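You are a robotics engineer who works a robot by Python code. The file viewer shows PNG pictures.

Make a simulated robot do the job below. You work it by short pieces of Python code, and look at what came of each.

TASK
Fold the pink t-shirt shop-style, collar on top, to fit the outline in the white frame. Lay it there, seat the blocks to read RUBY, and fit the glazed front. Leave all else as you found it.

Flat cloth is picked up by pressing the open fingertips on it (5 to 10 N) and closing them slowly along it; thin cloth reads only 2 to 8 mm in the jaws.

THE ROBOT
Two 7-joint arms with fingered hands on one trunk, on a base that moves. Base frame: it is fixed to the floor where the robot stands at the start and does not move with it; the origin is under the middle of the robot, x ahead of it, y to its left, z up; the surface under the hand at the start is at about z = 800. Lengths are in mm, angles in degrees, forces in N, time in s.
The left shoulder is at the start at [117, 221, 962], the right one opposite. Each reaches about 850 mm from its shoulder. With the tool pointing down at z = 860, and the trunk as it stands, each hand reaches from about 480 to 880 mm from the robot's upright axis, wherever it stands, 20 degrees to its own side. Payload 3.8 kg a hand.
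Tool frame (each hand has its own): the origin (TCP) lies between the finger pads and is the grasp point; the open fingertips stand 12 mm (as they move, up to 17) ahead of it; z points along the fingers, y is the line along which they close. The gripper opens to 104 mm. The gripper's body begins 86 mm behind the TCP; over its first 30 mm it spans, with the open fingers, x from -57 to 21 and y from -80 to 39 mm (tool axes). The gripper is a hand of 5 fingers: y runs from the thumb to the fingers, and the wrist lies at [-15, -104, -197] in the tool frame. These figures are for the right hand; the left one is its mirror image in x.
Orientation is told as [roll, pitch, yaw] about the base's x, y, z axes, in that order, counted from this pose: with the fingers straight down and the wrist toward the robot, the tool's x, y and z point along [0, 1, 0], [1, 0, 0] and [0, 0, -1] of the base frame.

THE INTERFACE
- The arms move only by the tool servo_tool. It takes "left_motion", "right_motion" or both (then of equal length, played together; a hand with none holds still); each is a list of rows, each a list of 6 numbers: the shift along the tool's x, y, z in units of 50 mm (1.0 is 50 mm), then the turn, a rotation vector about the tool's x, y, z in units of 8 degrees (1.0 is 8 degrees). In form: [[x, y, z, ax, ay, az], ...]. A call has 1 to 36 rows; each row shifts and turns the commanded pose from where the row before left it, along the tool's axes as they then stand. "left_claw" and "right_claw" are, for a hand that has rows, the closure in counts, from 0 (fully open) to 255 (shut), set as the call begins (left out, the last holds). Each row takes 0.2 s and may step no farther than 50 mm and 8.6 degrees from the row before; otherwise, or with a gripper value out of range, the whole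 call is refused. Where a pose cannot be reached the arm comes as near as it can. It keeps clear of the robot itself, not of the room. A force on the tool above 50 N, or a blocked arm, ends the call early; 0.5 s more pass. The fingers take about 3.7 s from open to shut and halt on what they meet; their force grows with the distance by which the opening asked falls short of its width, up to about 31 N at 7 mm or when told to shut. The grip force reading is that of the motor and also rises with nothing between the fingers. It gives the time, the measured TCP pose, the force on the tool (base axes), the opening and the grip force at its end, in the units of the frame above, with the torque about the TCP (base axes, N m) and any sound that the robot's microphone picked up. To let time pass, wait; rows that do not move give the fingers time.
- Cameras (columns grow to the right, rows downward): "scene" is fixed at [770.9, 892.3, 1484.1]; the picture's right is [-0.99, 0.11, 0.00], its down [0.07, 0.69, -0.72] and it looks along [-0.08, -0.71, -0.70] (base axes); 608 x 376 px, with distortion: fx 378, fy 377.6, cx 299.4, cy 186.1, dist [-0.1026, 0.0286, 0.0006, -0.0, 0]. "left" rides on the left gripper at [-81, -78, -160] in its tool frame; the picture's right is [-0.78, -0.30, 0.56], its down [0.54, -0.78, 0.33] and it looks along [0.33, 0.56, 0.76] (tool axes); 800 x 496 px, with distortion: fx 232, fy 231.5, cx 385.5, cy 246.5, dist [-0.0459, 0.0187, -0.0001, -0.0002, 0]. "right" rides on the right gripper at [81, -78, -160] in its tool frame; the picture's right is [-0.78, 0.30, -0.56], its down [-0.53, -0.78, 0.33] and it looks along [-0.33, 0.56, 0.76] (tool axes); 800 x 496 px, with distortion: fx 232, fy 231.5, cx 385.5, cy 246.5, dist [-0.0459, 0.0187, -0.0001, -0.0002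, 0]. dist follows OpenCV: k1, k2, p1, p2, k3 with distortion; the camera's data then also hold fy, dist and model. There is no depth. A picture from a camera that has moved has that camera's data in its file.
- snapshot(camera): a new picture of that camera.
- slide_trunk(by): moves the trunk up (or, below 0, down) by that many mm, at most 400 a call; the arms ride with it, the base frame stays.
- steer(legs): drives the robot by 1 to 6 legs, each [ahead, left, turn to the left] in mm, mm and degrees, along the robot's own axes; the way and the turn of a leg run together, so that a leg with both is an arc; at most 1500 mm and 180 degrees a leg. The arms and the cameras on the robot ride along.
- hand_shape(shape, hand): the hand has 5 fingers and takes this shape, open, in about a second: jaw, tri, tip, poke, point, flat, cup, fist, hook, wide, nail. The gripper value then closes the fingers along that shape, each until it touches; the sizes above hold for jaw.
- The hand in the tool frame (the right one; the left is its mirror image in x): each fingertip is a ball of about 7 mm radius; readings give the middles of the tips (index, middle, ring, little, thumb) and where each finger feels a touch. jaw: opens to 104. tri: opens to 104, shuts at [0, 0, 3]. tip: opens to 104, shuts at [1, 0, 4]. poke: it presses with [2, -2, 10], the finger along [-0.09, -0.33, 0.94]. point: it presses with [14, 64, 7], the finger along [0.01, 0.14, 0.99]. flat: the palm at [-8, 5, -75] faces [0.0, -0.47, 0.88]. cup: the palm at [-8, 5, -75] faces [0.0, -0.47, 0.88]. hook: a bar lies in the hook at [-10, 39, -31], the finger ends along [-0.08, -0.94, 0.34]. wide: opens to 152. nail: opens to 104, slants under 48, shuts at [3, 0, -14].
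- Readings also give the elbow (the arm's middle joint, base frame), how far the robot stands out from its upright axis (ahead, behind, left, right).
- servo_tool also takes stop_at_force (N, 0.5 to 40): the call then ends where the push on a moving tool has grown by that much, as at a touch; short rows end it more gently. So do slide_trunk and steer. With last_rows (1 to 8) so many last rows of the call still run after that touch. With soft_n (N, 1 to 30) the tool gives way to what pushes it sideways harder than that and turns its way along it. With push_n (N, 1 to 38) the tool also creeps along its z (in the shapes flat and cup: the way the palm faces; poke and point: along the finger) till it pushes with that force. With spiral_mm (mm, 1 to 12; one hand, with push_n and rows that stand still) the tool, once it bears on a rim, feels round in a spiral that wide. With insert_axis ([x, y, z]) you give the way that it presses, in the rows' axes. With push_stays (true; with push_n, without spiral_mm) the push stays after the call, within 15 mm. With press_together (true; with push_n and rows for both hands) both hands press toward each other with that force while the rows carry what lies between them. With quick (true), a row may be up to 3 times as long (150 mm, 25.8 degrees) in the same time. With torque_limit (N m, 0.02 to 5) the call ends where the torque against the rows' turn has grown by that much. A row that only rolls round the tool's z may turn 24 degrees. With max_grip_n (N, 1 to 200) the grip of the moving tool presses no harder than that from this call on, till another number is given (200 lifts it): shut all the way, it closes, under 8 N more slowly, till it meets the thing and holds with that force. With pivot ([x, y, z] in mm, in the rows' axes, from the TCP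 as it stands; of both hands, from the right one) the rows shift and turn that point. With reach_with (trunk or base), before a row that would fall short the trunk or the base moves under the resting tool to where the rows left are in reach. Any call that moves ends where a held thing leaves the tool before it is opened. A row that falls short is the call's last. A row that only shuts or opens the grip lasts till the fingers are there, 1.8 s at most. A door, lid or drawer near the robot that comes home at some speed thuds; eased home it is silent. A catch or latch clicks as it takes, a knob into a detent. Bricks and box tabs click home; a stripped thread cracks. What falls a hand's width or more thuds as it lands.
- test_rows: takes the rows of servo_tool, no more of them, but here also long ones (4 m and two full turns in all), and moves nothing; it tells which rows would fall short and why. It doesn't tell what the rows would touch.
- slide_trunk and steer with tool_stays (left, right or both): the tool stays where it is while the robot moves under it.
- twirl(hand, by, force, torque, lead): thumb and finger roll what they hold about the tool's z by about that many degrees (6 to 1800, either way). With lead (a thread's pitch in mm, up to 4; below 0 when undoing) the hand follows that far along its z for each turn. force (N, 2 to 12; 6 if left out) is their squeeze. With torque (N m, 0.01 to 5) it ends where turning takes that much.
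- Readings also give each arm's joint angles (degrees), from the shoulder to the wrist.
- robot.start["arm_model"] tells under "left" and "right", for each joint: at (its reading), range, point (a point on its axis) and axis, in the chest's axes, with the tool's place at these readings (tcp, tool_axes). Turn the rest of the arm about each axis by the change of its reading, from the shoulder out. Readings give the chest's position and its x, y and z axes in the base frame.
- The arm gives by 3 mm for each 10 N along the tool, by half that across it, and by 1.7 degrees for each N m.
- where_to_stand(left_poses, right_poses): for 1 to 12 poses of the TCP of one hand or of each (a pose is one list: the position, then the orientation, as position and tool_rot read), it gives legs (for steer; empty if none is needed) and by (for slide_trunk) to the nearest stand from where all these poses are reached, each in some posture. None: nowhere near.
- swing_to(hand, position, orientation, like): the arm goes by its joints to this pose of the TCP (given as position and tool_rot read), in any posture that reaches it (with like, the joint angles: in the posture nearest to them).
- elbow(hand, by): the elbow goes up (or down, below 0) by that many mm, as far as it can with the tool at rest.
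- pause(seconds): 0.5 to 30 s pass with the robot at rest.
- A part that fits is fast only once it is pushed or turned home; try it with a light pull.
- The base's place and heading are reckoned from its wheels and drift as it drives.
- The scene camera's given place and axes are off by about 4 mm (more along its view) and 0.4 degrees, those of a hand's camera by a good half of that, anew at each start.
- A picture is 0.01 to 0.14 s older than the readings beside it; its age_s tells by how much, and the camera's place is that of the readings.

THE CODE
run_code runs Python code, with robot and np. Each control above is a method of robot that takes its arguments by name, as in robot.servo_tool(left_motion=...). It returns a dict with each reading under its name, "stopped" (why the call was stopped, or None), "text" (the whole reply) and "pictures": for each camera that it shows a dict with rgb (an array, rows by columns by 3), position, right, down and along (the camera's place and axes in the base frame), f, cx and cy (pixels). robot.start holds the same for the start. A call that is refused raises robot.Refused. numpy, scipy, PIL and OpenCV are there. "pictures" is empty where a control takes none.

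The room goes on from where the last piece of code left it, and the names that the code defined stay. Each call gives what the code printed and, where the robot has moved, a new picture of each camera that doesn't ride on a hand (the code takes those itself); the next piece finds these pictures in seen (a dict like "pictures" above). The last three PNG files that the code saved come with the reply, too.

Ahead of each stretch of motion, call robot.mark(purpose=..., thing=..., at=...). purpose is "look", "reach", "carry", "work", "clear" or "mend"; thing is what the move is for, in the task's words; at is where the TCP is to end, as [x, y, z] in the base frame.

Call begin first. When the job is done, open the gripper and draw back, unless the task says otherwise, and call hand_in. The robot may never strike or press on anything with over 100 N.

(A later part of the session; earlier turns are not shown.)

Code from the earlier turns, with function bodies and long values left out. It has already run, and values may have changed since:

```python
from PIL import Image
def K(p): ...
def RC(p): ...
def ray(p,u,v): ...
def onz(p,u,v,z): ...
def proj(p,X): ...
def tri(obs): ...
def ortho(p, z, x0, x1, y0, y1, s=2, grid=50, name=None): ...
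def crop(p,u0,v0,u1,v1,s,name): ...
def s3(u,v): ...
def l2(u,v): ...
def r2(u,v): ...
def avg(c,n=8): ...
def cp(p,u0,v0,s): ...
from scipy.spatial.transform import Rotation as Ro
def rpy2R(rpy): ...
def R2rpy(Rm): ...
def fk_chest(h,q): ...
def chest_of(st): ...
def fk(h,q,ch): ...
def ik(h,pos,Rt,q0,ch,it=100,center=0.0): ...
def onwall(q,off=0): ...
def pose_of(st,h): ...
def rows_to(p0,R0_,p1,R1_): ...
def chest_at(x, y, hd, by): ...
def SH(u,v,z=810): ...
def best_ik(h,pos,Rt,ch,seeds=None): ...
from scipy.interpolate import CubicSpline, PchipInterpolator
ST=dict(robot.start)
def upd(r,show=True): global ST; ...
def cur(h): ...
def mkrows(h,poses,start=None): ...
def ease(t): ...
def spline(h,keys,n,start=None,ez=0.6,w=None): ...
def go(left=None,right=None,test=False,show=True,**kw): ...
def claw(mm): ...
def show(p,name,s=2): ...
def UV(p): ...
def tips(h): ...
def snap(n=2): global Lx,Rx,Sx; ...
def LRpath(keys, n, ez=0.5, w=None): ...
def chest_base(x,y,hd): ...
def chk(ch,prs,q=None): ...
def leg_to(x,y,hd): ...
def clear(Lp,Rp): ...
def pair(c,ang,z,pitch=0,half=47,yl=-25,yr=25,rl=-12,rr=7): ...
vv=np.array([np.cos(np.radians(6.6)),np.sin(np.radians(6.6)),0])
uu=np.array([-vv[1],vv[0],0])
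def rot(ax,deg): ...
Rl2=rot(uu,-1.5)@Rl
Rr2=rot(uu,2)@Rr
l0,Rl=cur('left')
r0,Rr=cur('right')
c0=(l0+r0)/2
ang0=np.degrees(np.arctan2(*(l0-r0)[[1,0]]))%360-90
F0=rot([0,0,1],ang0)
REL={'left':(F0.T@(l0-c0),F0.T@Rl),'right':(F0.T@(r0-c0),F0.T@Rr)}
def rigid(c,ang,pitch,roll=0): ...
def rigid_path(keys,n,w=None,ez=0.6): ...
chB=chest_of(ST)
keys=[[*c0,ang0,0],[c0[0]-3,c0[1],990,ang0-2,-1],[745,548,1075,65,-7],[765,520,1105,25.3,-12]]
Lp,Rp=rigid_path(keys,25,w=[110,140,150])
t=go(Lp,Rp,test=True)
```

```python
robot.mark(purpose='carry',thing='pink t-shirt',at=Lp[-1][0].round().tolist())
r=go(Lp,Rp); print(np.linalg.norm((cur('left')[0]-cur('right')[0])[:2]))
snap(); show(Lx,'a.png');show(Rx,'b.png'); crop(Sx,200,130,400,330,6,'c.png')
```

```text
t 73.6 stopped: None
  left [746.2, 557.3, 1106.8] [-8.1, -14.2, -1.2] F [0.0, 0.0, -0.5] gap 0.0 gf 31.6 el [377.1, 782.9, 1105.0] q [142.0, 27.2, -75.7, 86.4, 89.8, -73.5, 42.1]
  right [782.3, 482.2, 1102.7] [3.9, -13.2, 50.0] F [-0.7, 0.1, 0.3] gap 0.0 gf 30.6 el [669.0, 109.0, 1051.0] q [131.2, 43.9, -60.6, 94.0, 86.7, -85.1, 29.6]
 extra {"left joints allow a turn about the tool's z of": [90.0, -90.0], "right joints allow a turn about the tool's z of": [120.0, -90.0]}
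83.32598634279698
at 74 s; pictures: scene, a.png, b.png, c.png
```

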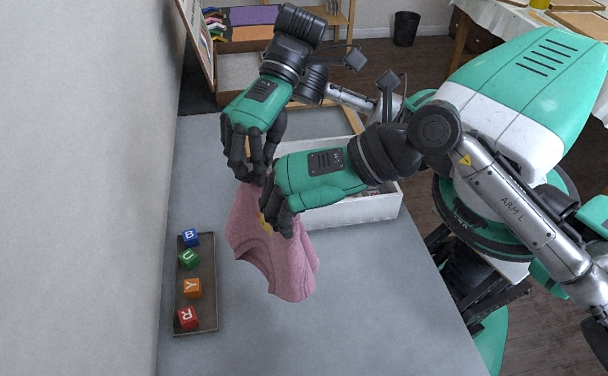

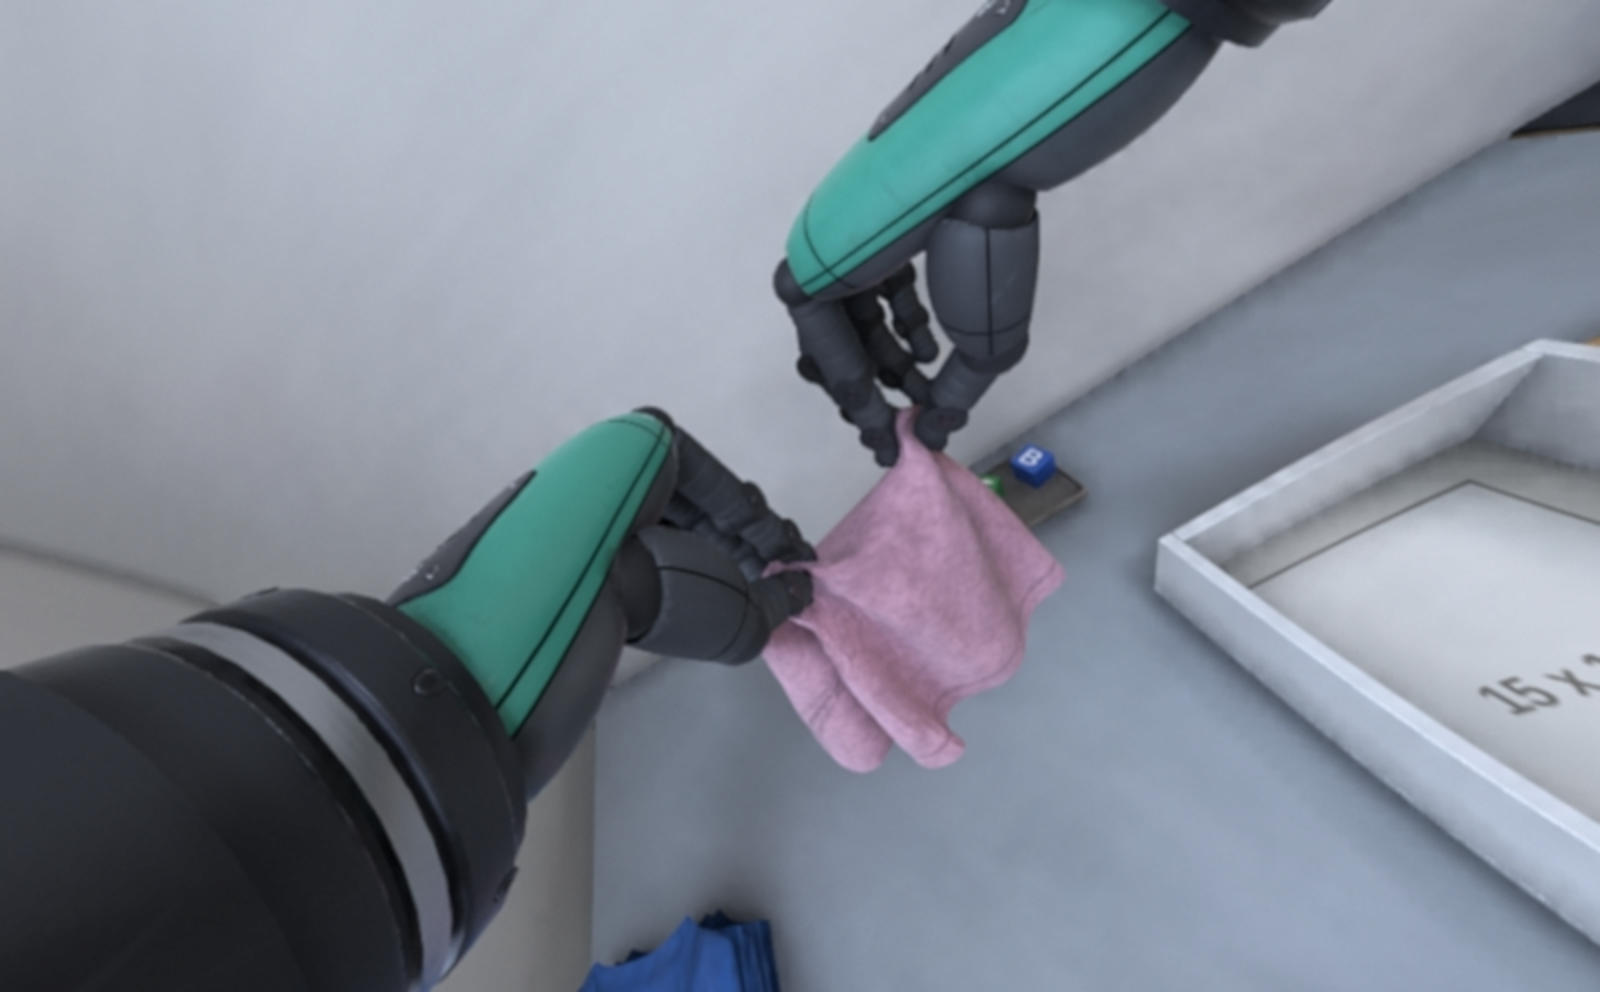

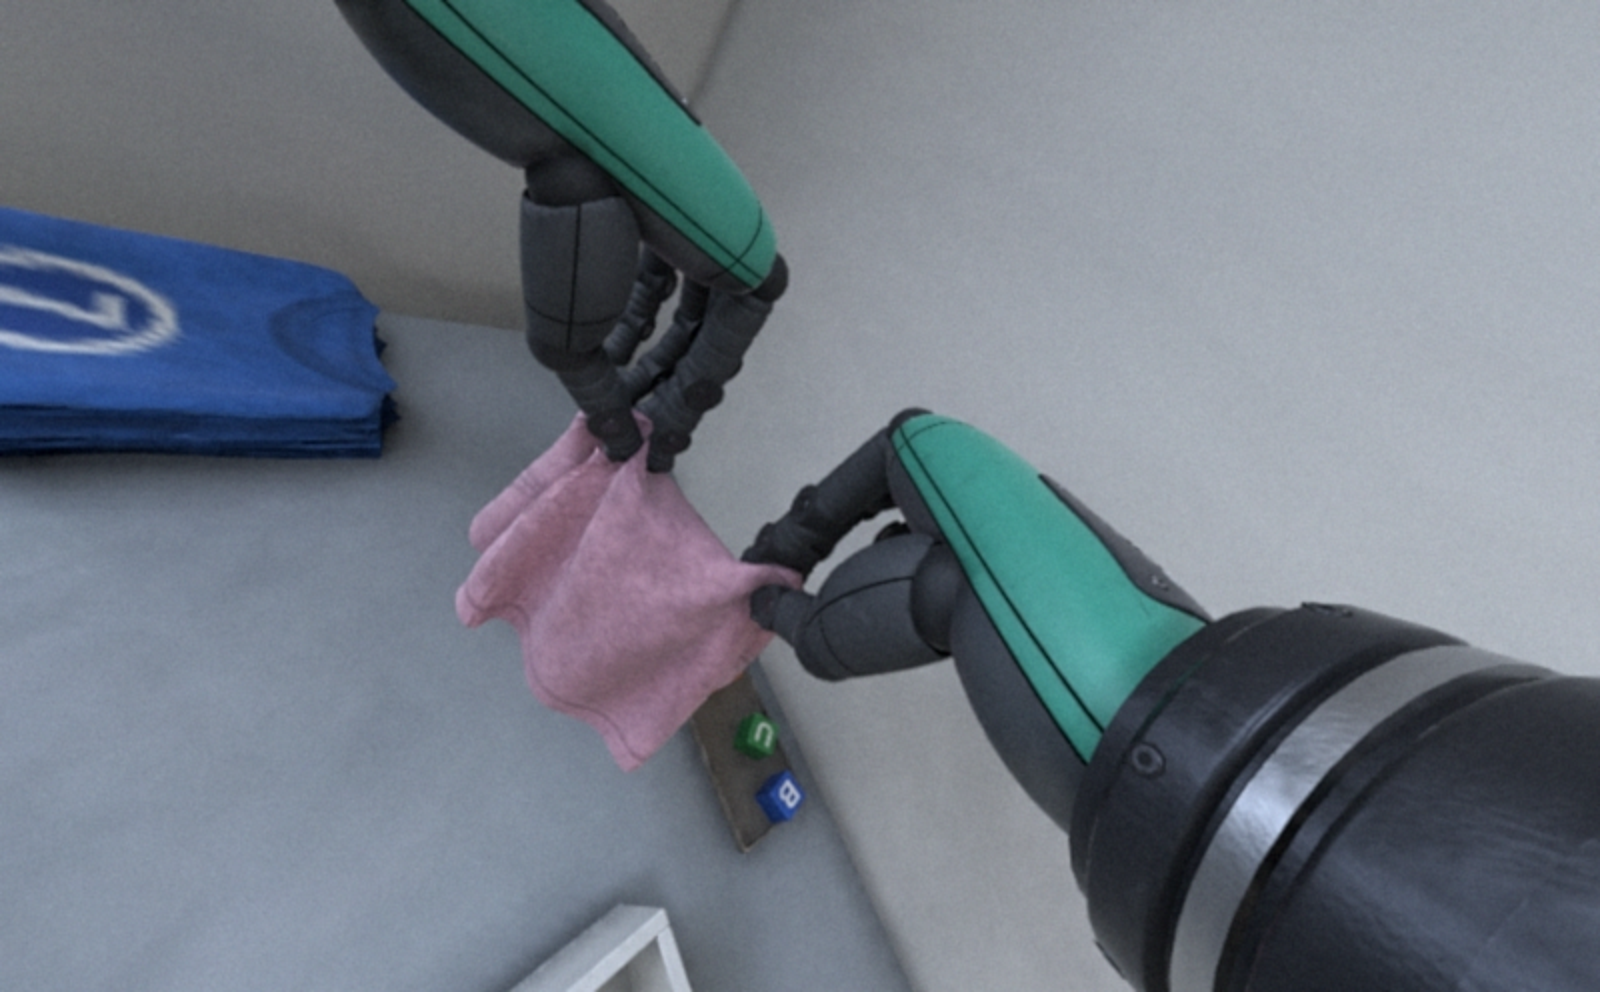

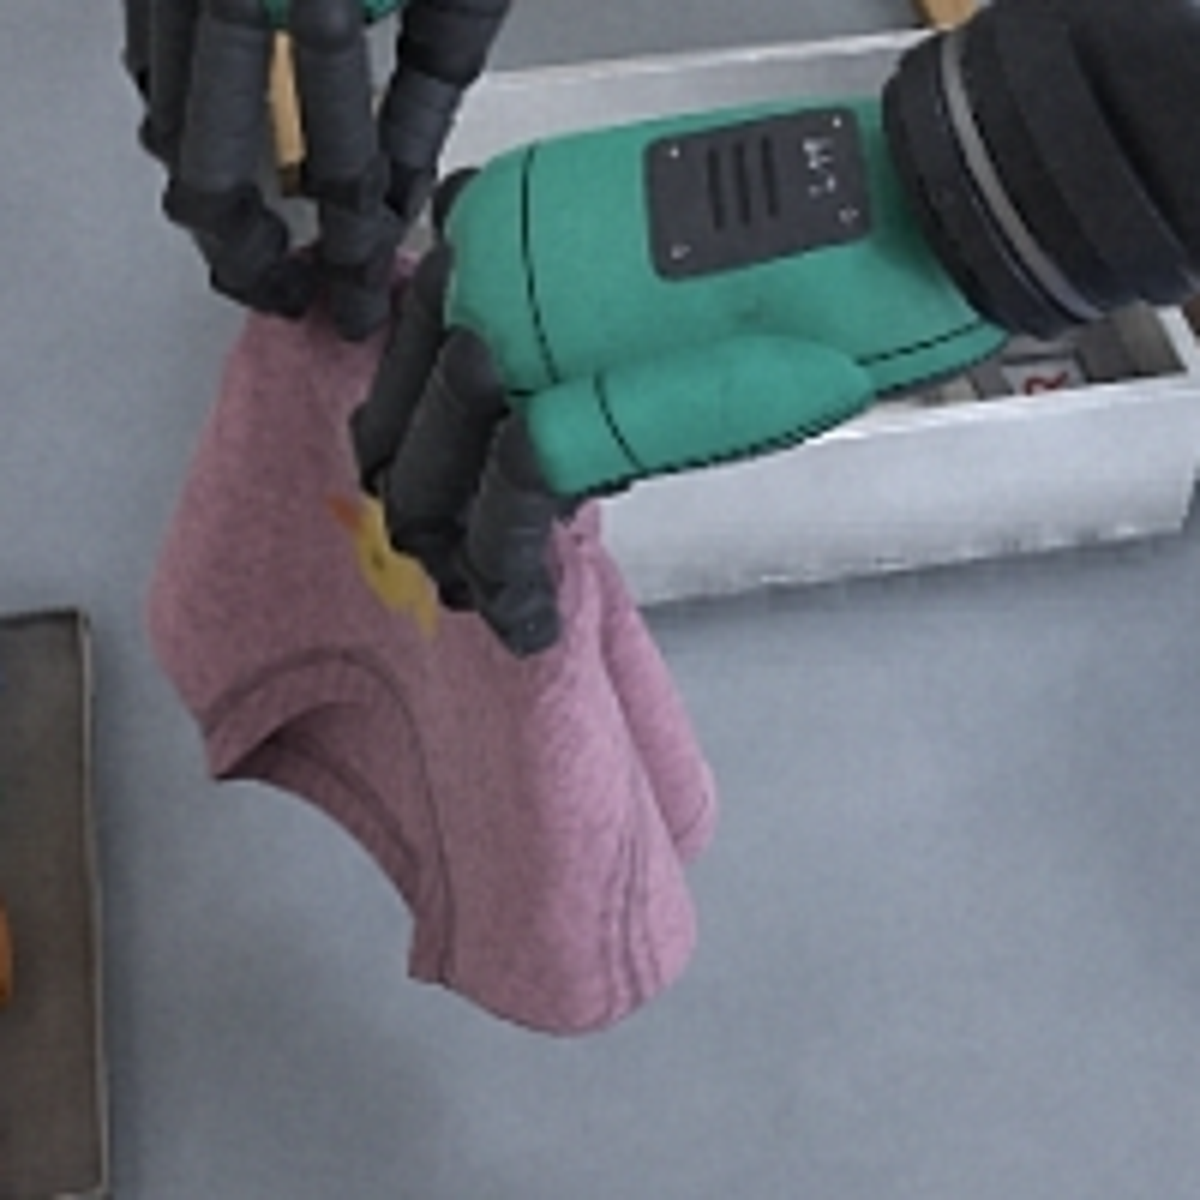

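```python
lg=leg_to(40,215,4); print(lg)
robot.mark(purpose='carry',thing='pink t-shirt',at=[627,227,1105])
r=upd(robot.steer(legs=[lg])); print(r['robot x, y, heading'])
snap(); show(Lx,'a.png');show(Rx,'b.png'); crop(Sx,220,30,420,240,6,'c.png')
```

```text
[-188.75153185849499, -78.66618031081092, -21.2]
t 75.7 stopped: None
  left [626.4, 219.2, 1105.8] [-7.9, -14.0, -22.8] F [-0.6, 0.1, -0.1] gap 0.0 gf 30.9 el [364.2, 563.1, 1105.0] q [142.2, 27.0, -75.7, 86.1, 89.8, -73.8, 41.8]
  right [631.9, 135.5, 1100.9] [3.7, -13.2, 28.5] F [-0.5, 0.5, 0.3] gap 0.0 gf 31.1 el [387.1, -171.0, 1050.0] q [131.1, 44.1, -60.6, 94.4, 86.6, -85.0, 29.6]
[33.8, 213.6, 3.8]
at 78 s; pictures: scene, a.png, b.png, c.png
```

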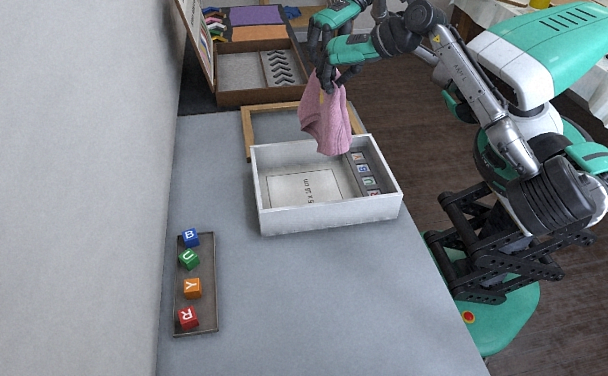

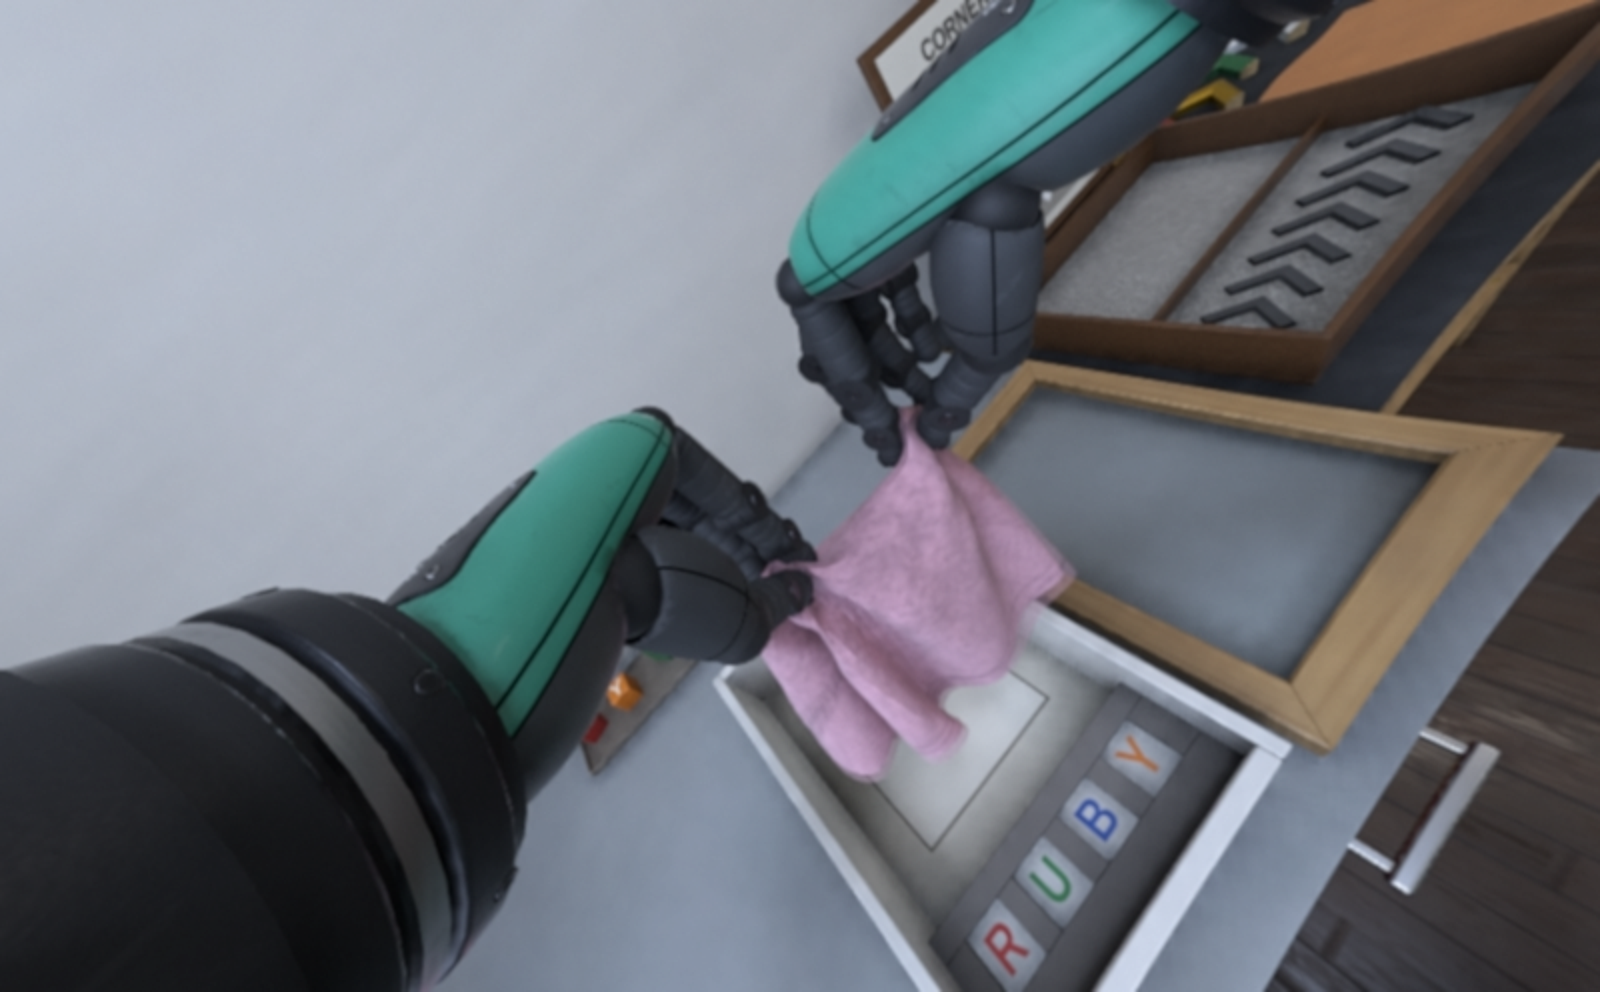

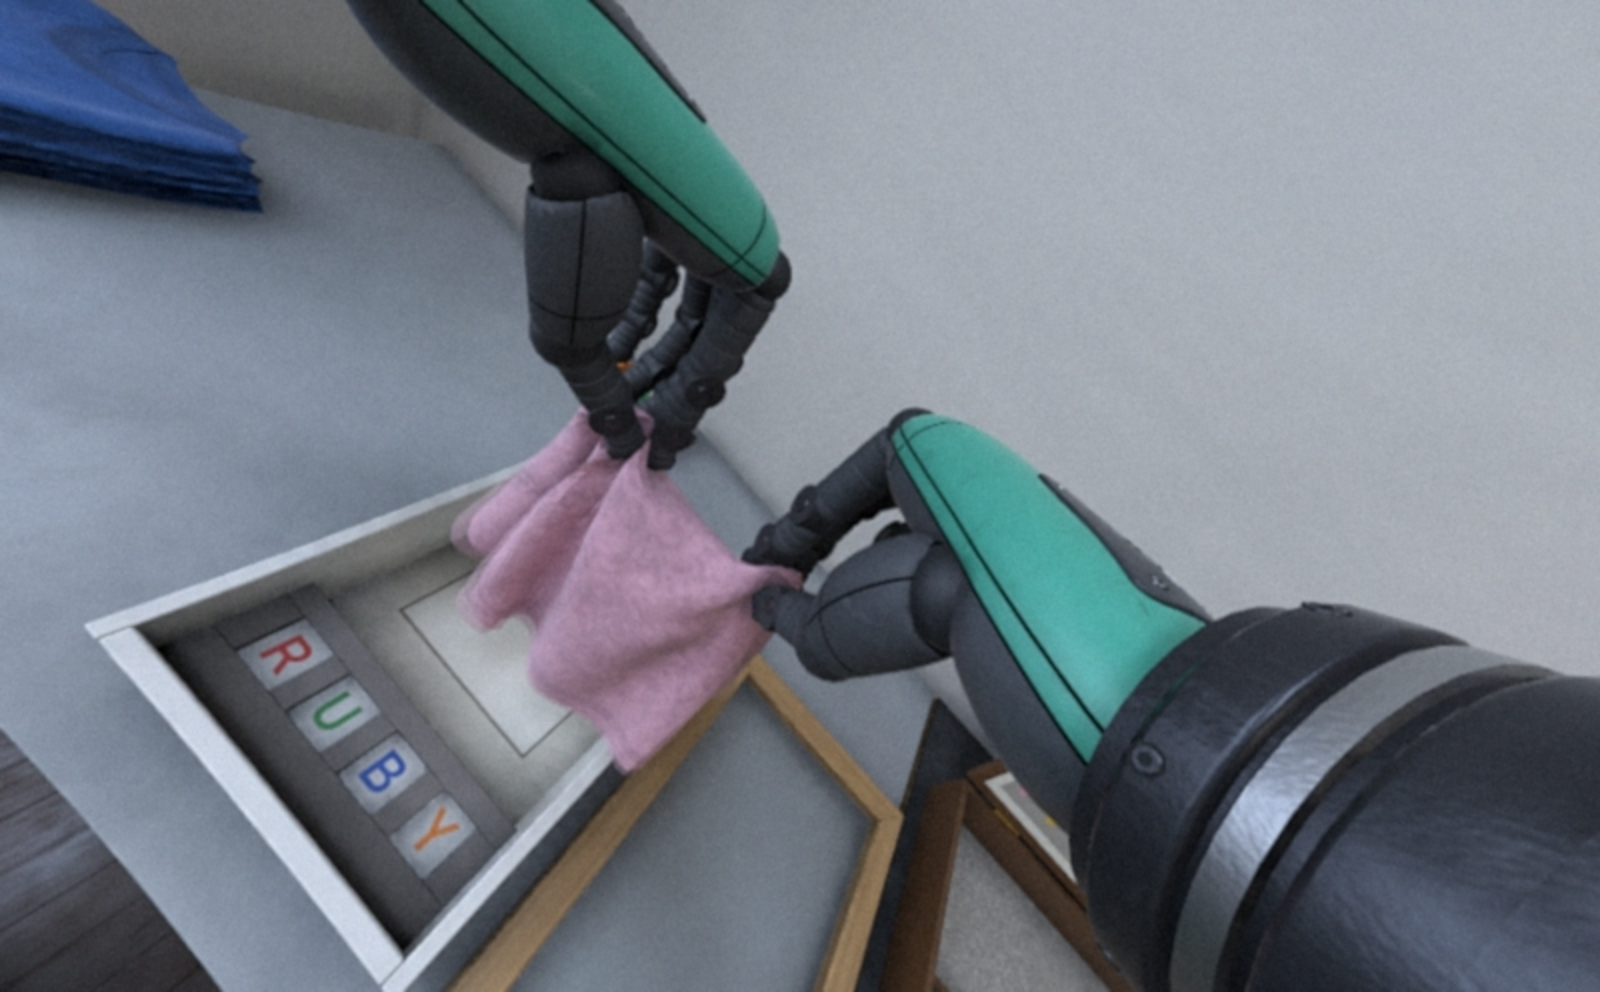

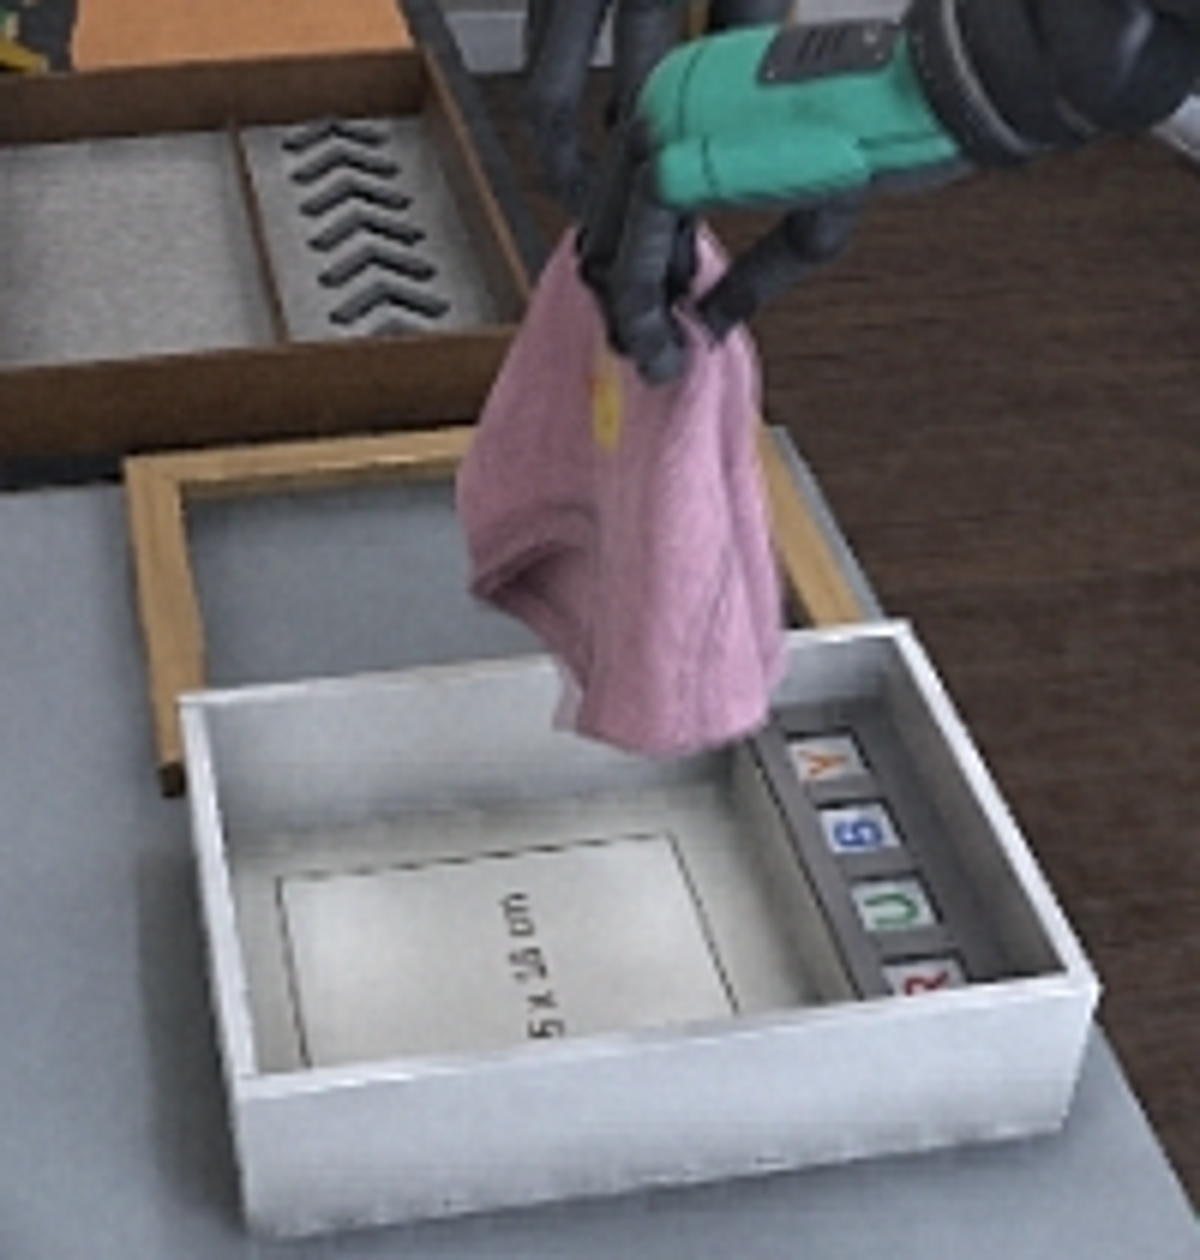

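```python
snap(1); Sa,La,Ra=Sx,Lx,Rx
l=cp(Lx,0,0,2); rr=cp(Rx,0,0,2)
print('NL',tri([l(932,850),rr(400,609)]),'NR',tri([l(1048,698),rr(523,756)]))
print('box NL top',onz(*rr(85,627),877),'NR',tri([l(1292,743),rr(388,994)]), 'FL',onz(*l(713,682),883))
im=np.hstack([ortho(p,z,460,840,70,370,2.2,grid=20) for p,z in ((Lx,806),(Rx,800))]); Image.fromarray(im).save('c.png')
crop(Lx,360,190,560,410,5,'a.png'); crop(Rx,210,190,420,400,5,'b.png')
```

```text
NL (array([583.5, 288.7, 811.3]), [1.4, 1.4]) NR (array([595.5, 139.9, 804.7]), [1.5, 1.5])
box NL top [467.54960262 325.872895   877.        ] NR (array([485.6,  98.1, 908.1]), [1.3, 1.3]) FL [792.43241248 347.53264625 883.        ]
at 80 s; pictures: c.png, a.png, b.png
```

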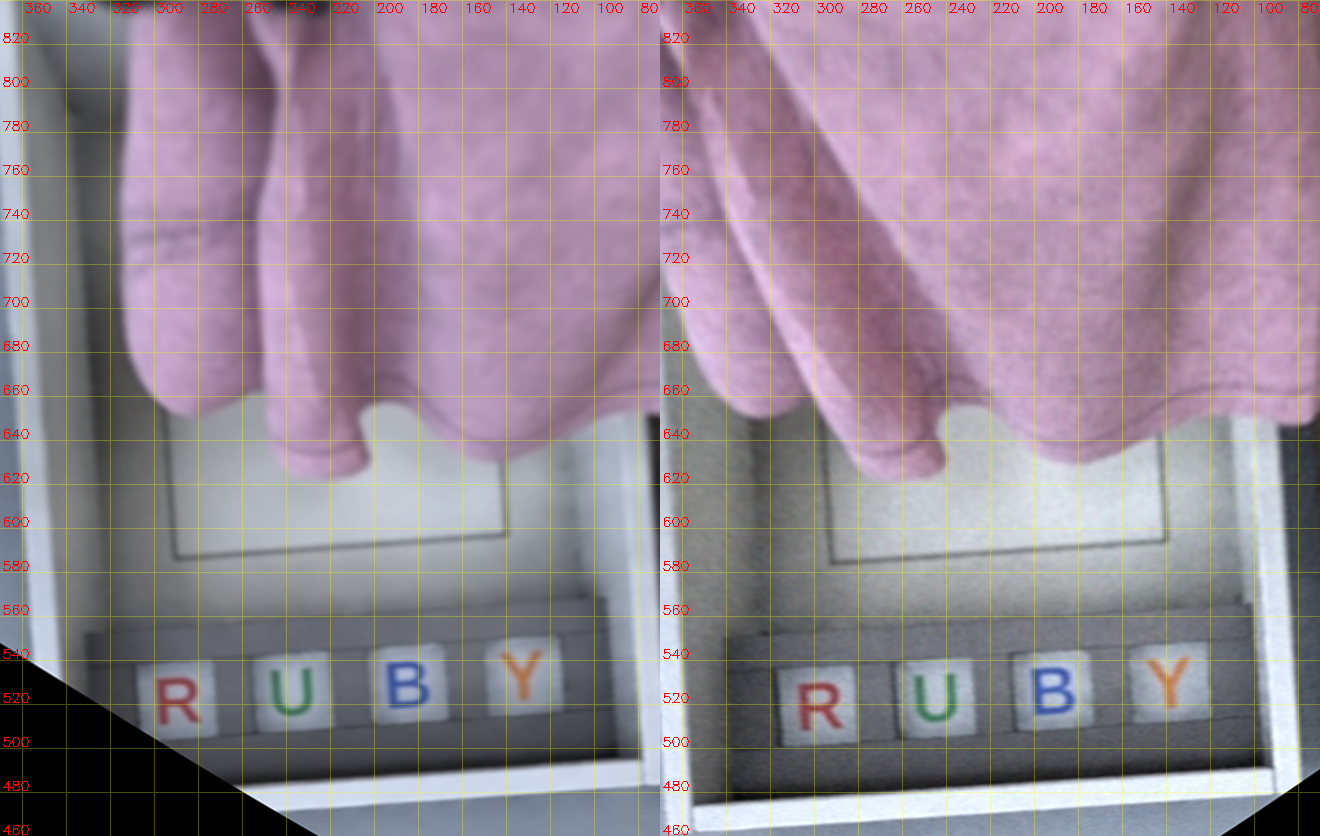

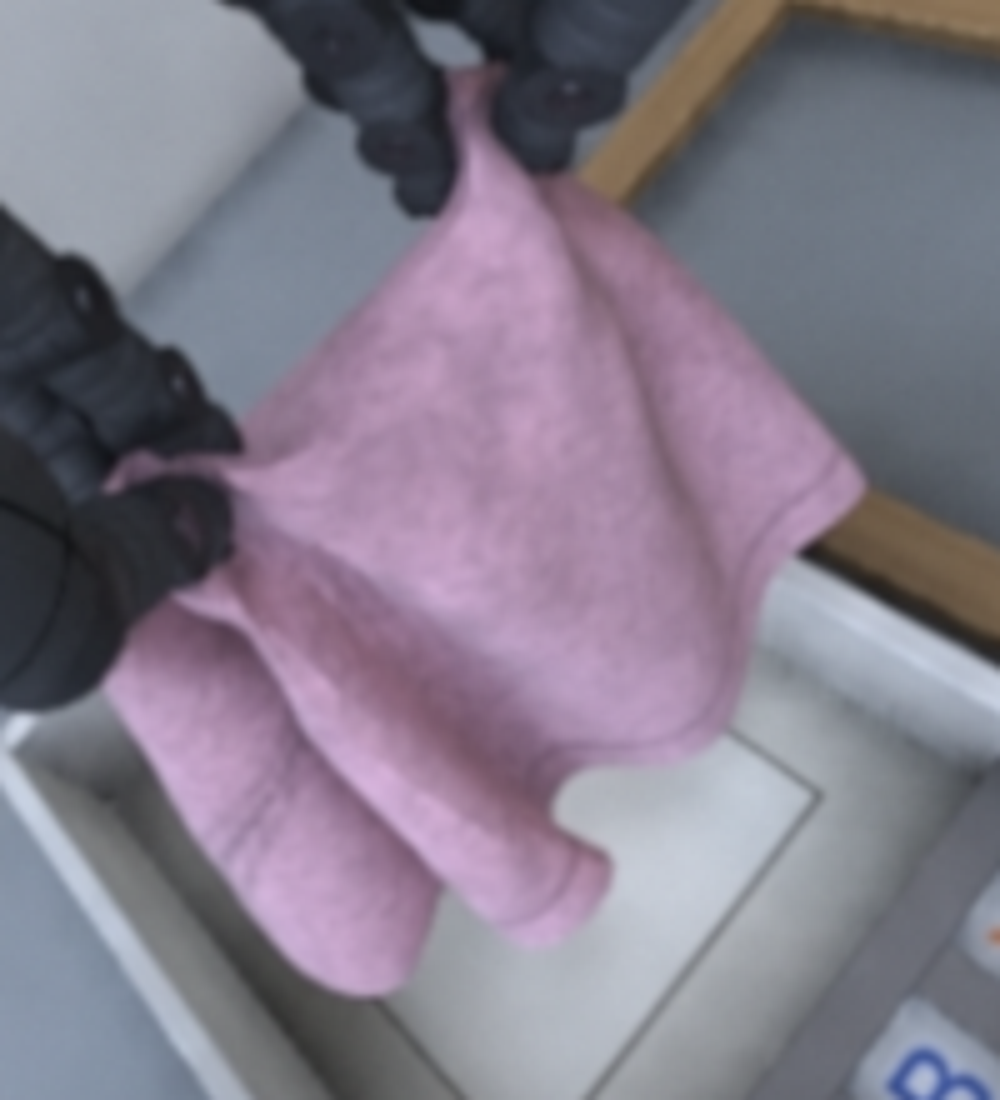

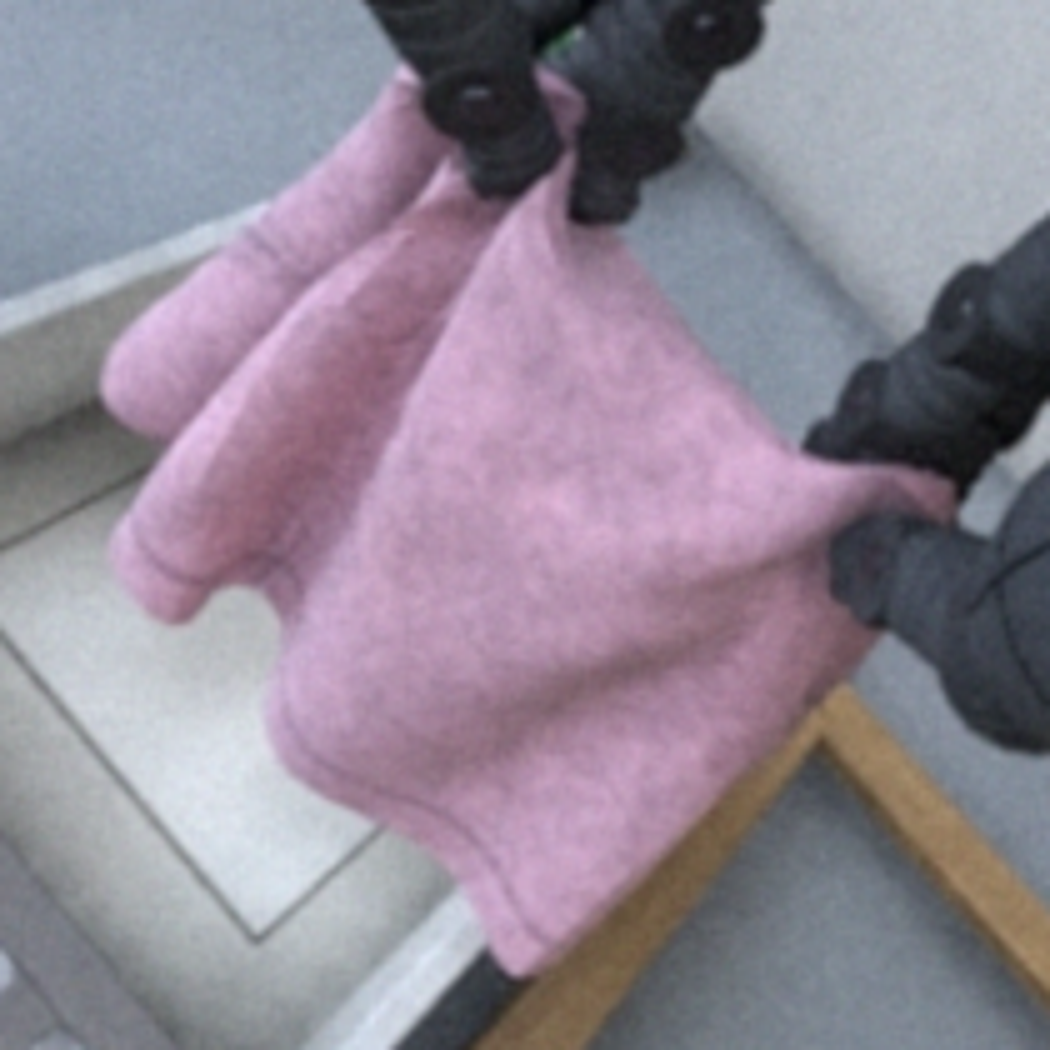

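```python
snap(1)
crop(Sx,285,55,365,165,10,'c.png')
a=cp(La,360,190,5); b=cp(Ra,210,190,5)
print('hem right corner',tri([a(862,490),b(520,975)]))
print('hem left bulge',tri([a(560,935),b(150,600)]))
print('hem mid bulge',tri([a(715,740),b(290,765)]))
print('collar left bulge',tri([a(350,992),b(115,400)]))
sc=cp(Sa,220,30,6)
print('left neck pt',onz(*sc(575,735),925),onz(*sc(575,735),935),'right neck',onz(*sc(470,595),925),onz(*sc(470,595),935))
print(cur('left')[0],cur('right')[0])
```

```text
hem right corner (array([598.1,  97.3, 952.6]), [0.7, 0.7])
hem left bulge (array([596.9, 228. , 900.9]), [0.4, 0.4])
hem mid bulge (array([588.3, 167.2, 943.2]), [0.4, 0.4])
collar left bulge (array([615.6, 277.8, 918.7]), [3.5, 3.5])
left neck pt [659.14658469 209.43678952 925.        ] [661.14539376 221.65040445 935.        ] right neck [690.12215867 111.90409509 925.        ] [691.56694209 125.86216887 935.        ]
[ 626.4  219.2 1105.8] [ 631.9  135.5 1100.9]
at 80 s; pictures: c.png
```

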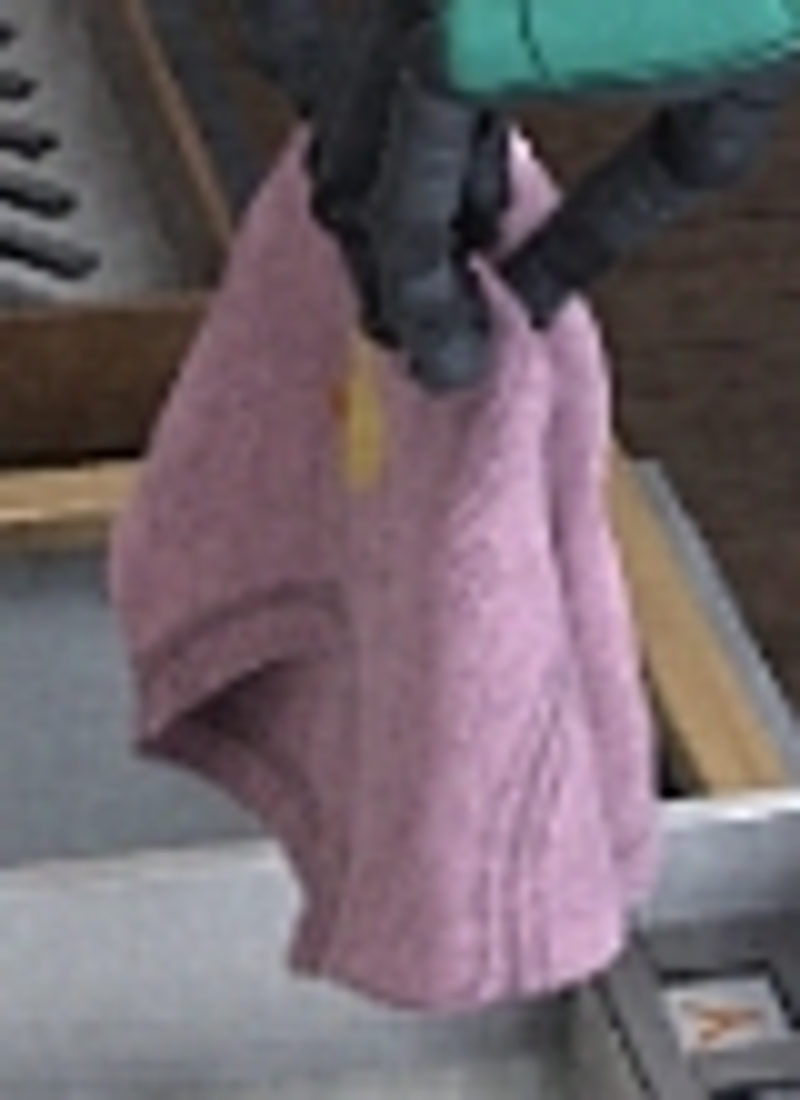

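```python
l=cp(La,0,0,2); rr=cp(Ra,0,0,2)
pl_,Rl_=cur('left')
for nm,A,B in [('distal',(785,600),(608,420)),('mcp',(738,630),(563,335)),('mid',(690,598),(578,265)),('base',(640,590),(575,180)),('idx knuckle',(650,420),(770,280)),('idx pip',(745,500),(705,385))]:
    X,e=tri([l(*A),rr(*B)]); print(nm,(Rl_.T@(X-pl_)).round(0),e)
```

```text
distal [ -3. -13.  -6.] [0.4, 0.4]
mcp [ -4. -30. -45.] [0.2, 0.2]
mid [-10. -26. -71.] [0.0, 0.0]
base [-13. -29. -93.] [1.2, 1.2]
idx knuckle [-14.  33. -76.] [1.9, 1.9]
idx pip [-14.  19. -31.] [0.7, 0.7]
at 80 s; pictures: none, as the robot has not moved
```

```python
BA=4.3; bx=np.array([np.cos(np.radians(BA)),np.sin(np.radians(BA)),0]); by_=np.array([-bx[1],bx[0],0]); O=np.array([590,214.5,0.])
def BX(s,t,z): return O+s*bx+t*by_+[0,0,z]
def inbox(p): d=np.array(p)-O; return np.array([d@bx,d@by_,p[2]]).round(1)
l0,Rl=cur('left'); r0,Rr=cur('right'); c0=(l0+r0)/2
ang0=np.degrees(np.arctan2(*(l0-r0)[[1,0]]))%360-90; print(ang0,inbox(c0))
F0=Ro.from_euler('xyz',[0,-12,ang0],degrees=True).as_matrix()
REL={'left':(F0.T@(l0-c0),F0.T@Rl),'right':(F0.T@(r0-c0),F0.T@Rr)}
keys=[[*c0,ang0,-12],[*BX(118,-3,1060),BA,-18],[*BX(140,-3,1015),BA,-22],[*BX(203,-3,995),BA,-25],[*BX(180,-3,970),BA,-24],[*BX(125,-3,922),BA,-20]]
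Lp,Rp=rigid_path(keys,27,w=[85,55,75,55,75],ez=0.35)
print([inbox((a[0]+b[0])/2)[[0,2]].round().tolist() for a,b in zip(Lp,Rp)])
t=go(Lp,Rp,test=True)
if 'every row' in t['text']:
    robot.mark(purpose='carry',thing='pink t-shirt',at=Lp[-1][0].round().tolist())
    r=go(Lp,Rp)
    snap(1); show(Lx,'a.png');show(Rx,'b.png'); crop(Sx,230,90,410,240,7,'c.png')
```

```text
3.759550714812889 [  36.3  -40.  1103.4]
[[48.0, 1100.0], [59.0, 1096.0], [71.0, 1092.0], [83.0, 1086.0], [94.0, 1080.0], [105.0, 1072.0], [114.0, 1064.0], [122.0, 1055.0], [127.0, 1042.0], [132.0, 1028.0], [138.0, 1017.0], [147.0, 1011.0], [162.0, 1007.0], [179.0, 1004.0], [194.0, 1001.0], [202.0, 997.0], [202.0, 992.0], [197.0, 985.0], [190.0, 979.0], [182.0, 972.0], [174.0, 965.0], [167.0, 957.0], [158.0, 950.0], [150.0, 942.0], [141.0, 935.0], [133.0, 928.0], [125.0, 922.0]]
every row is in reach
left fingertips at the last pose, as now bent (base frame): [[715.0, 252.0, 924.0], [719.0, 270.0, 924.0], [722.0, 286.0, 926.0], [726.0, 301.0, 935.0], [706.0, 262.0, 922.0]]
right fingertips at the last pose, as now bent (base frame): [[719.0, 188.0, 918.0], [731.0, 176.0, 921.0], [731.0, 155.0, 920.0], [735.0, 141.0, 933.0], [713.0, 172.0, 917.0]]
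left_motion max step 17.3 1.1
right_motion max step 17.4 1.1
t 85.8 stopped: None
  left [709.7, 262.3, 925.8] [-3.8, -20.9, -23.5] F [-0.2, -0.4, -0.2] gap 0.0 gf 31.2 el [370.8, 612.9, 1011.1] q [122.8, 38.0, -85.3, 98.3, 66.0, -51.1, 44.7]
  right [716.1, 178.6, 921.1] [0.0, -20.5, 30.0] F [-1.0, 0.3, 0.5] gap 0.0 gf 31.3 el [400.9, -175.0, 965.9] q [110.3, 45.6, -70.2, 102.6, 62.5, -58.7, 34.7]
 extra {"left joints allow a turn about the tool's z of": [110.0, -140.0], "right joints allow a turn about the tool's z of": [160.0, -120.0]}
at 86 s; pictures: scene, a.png, b.png, c.png
```

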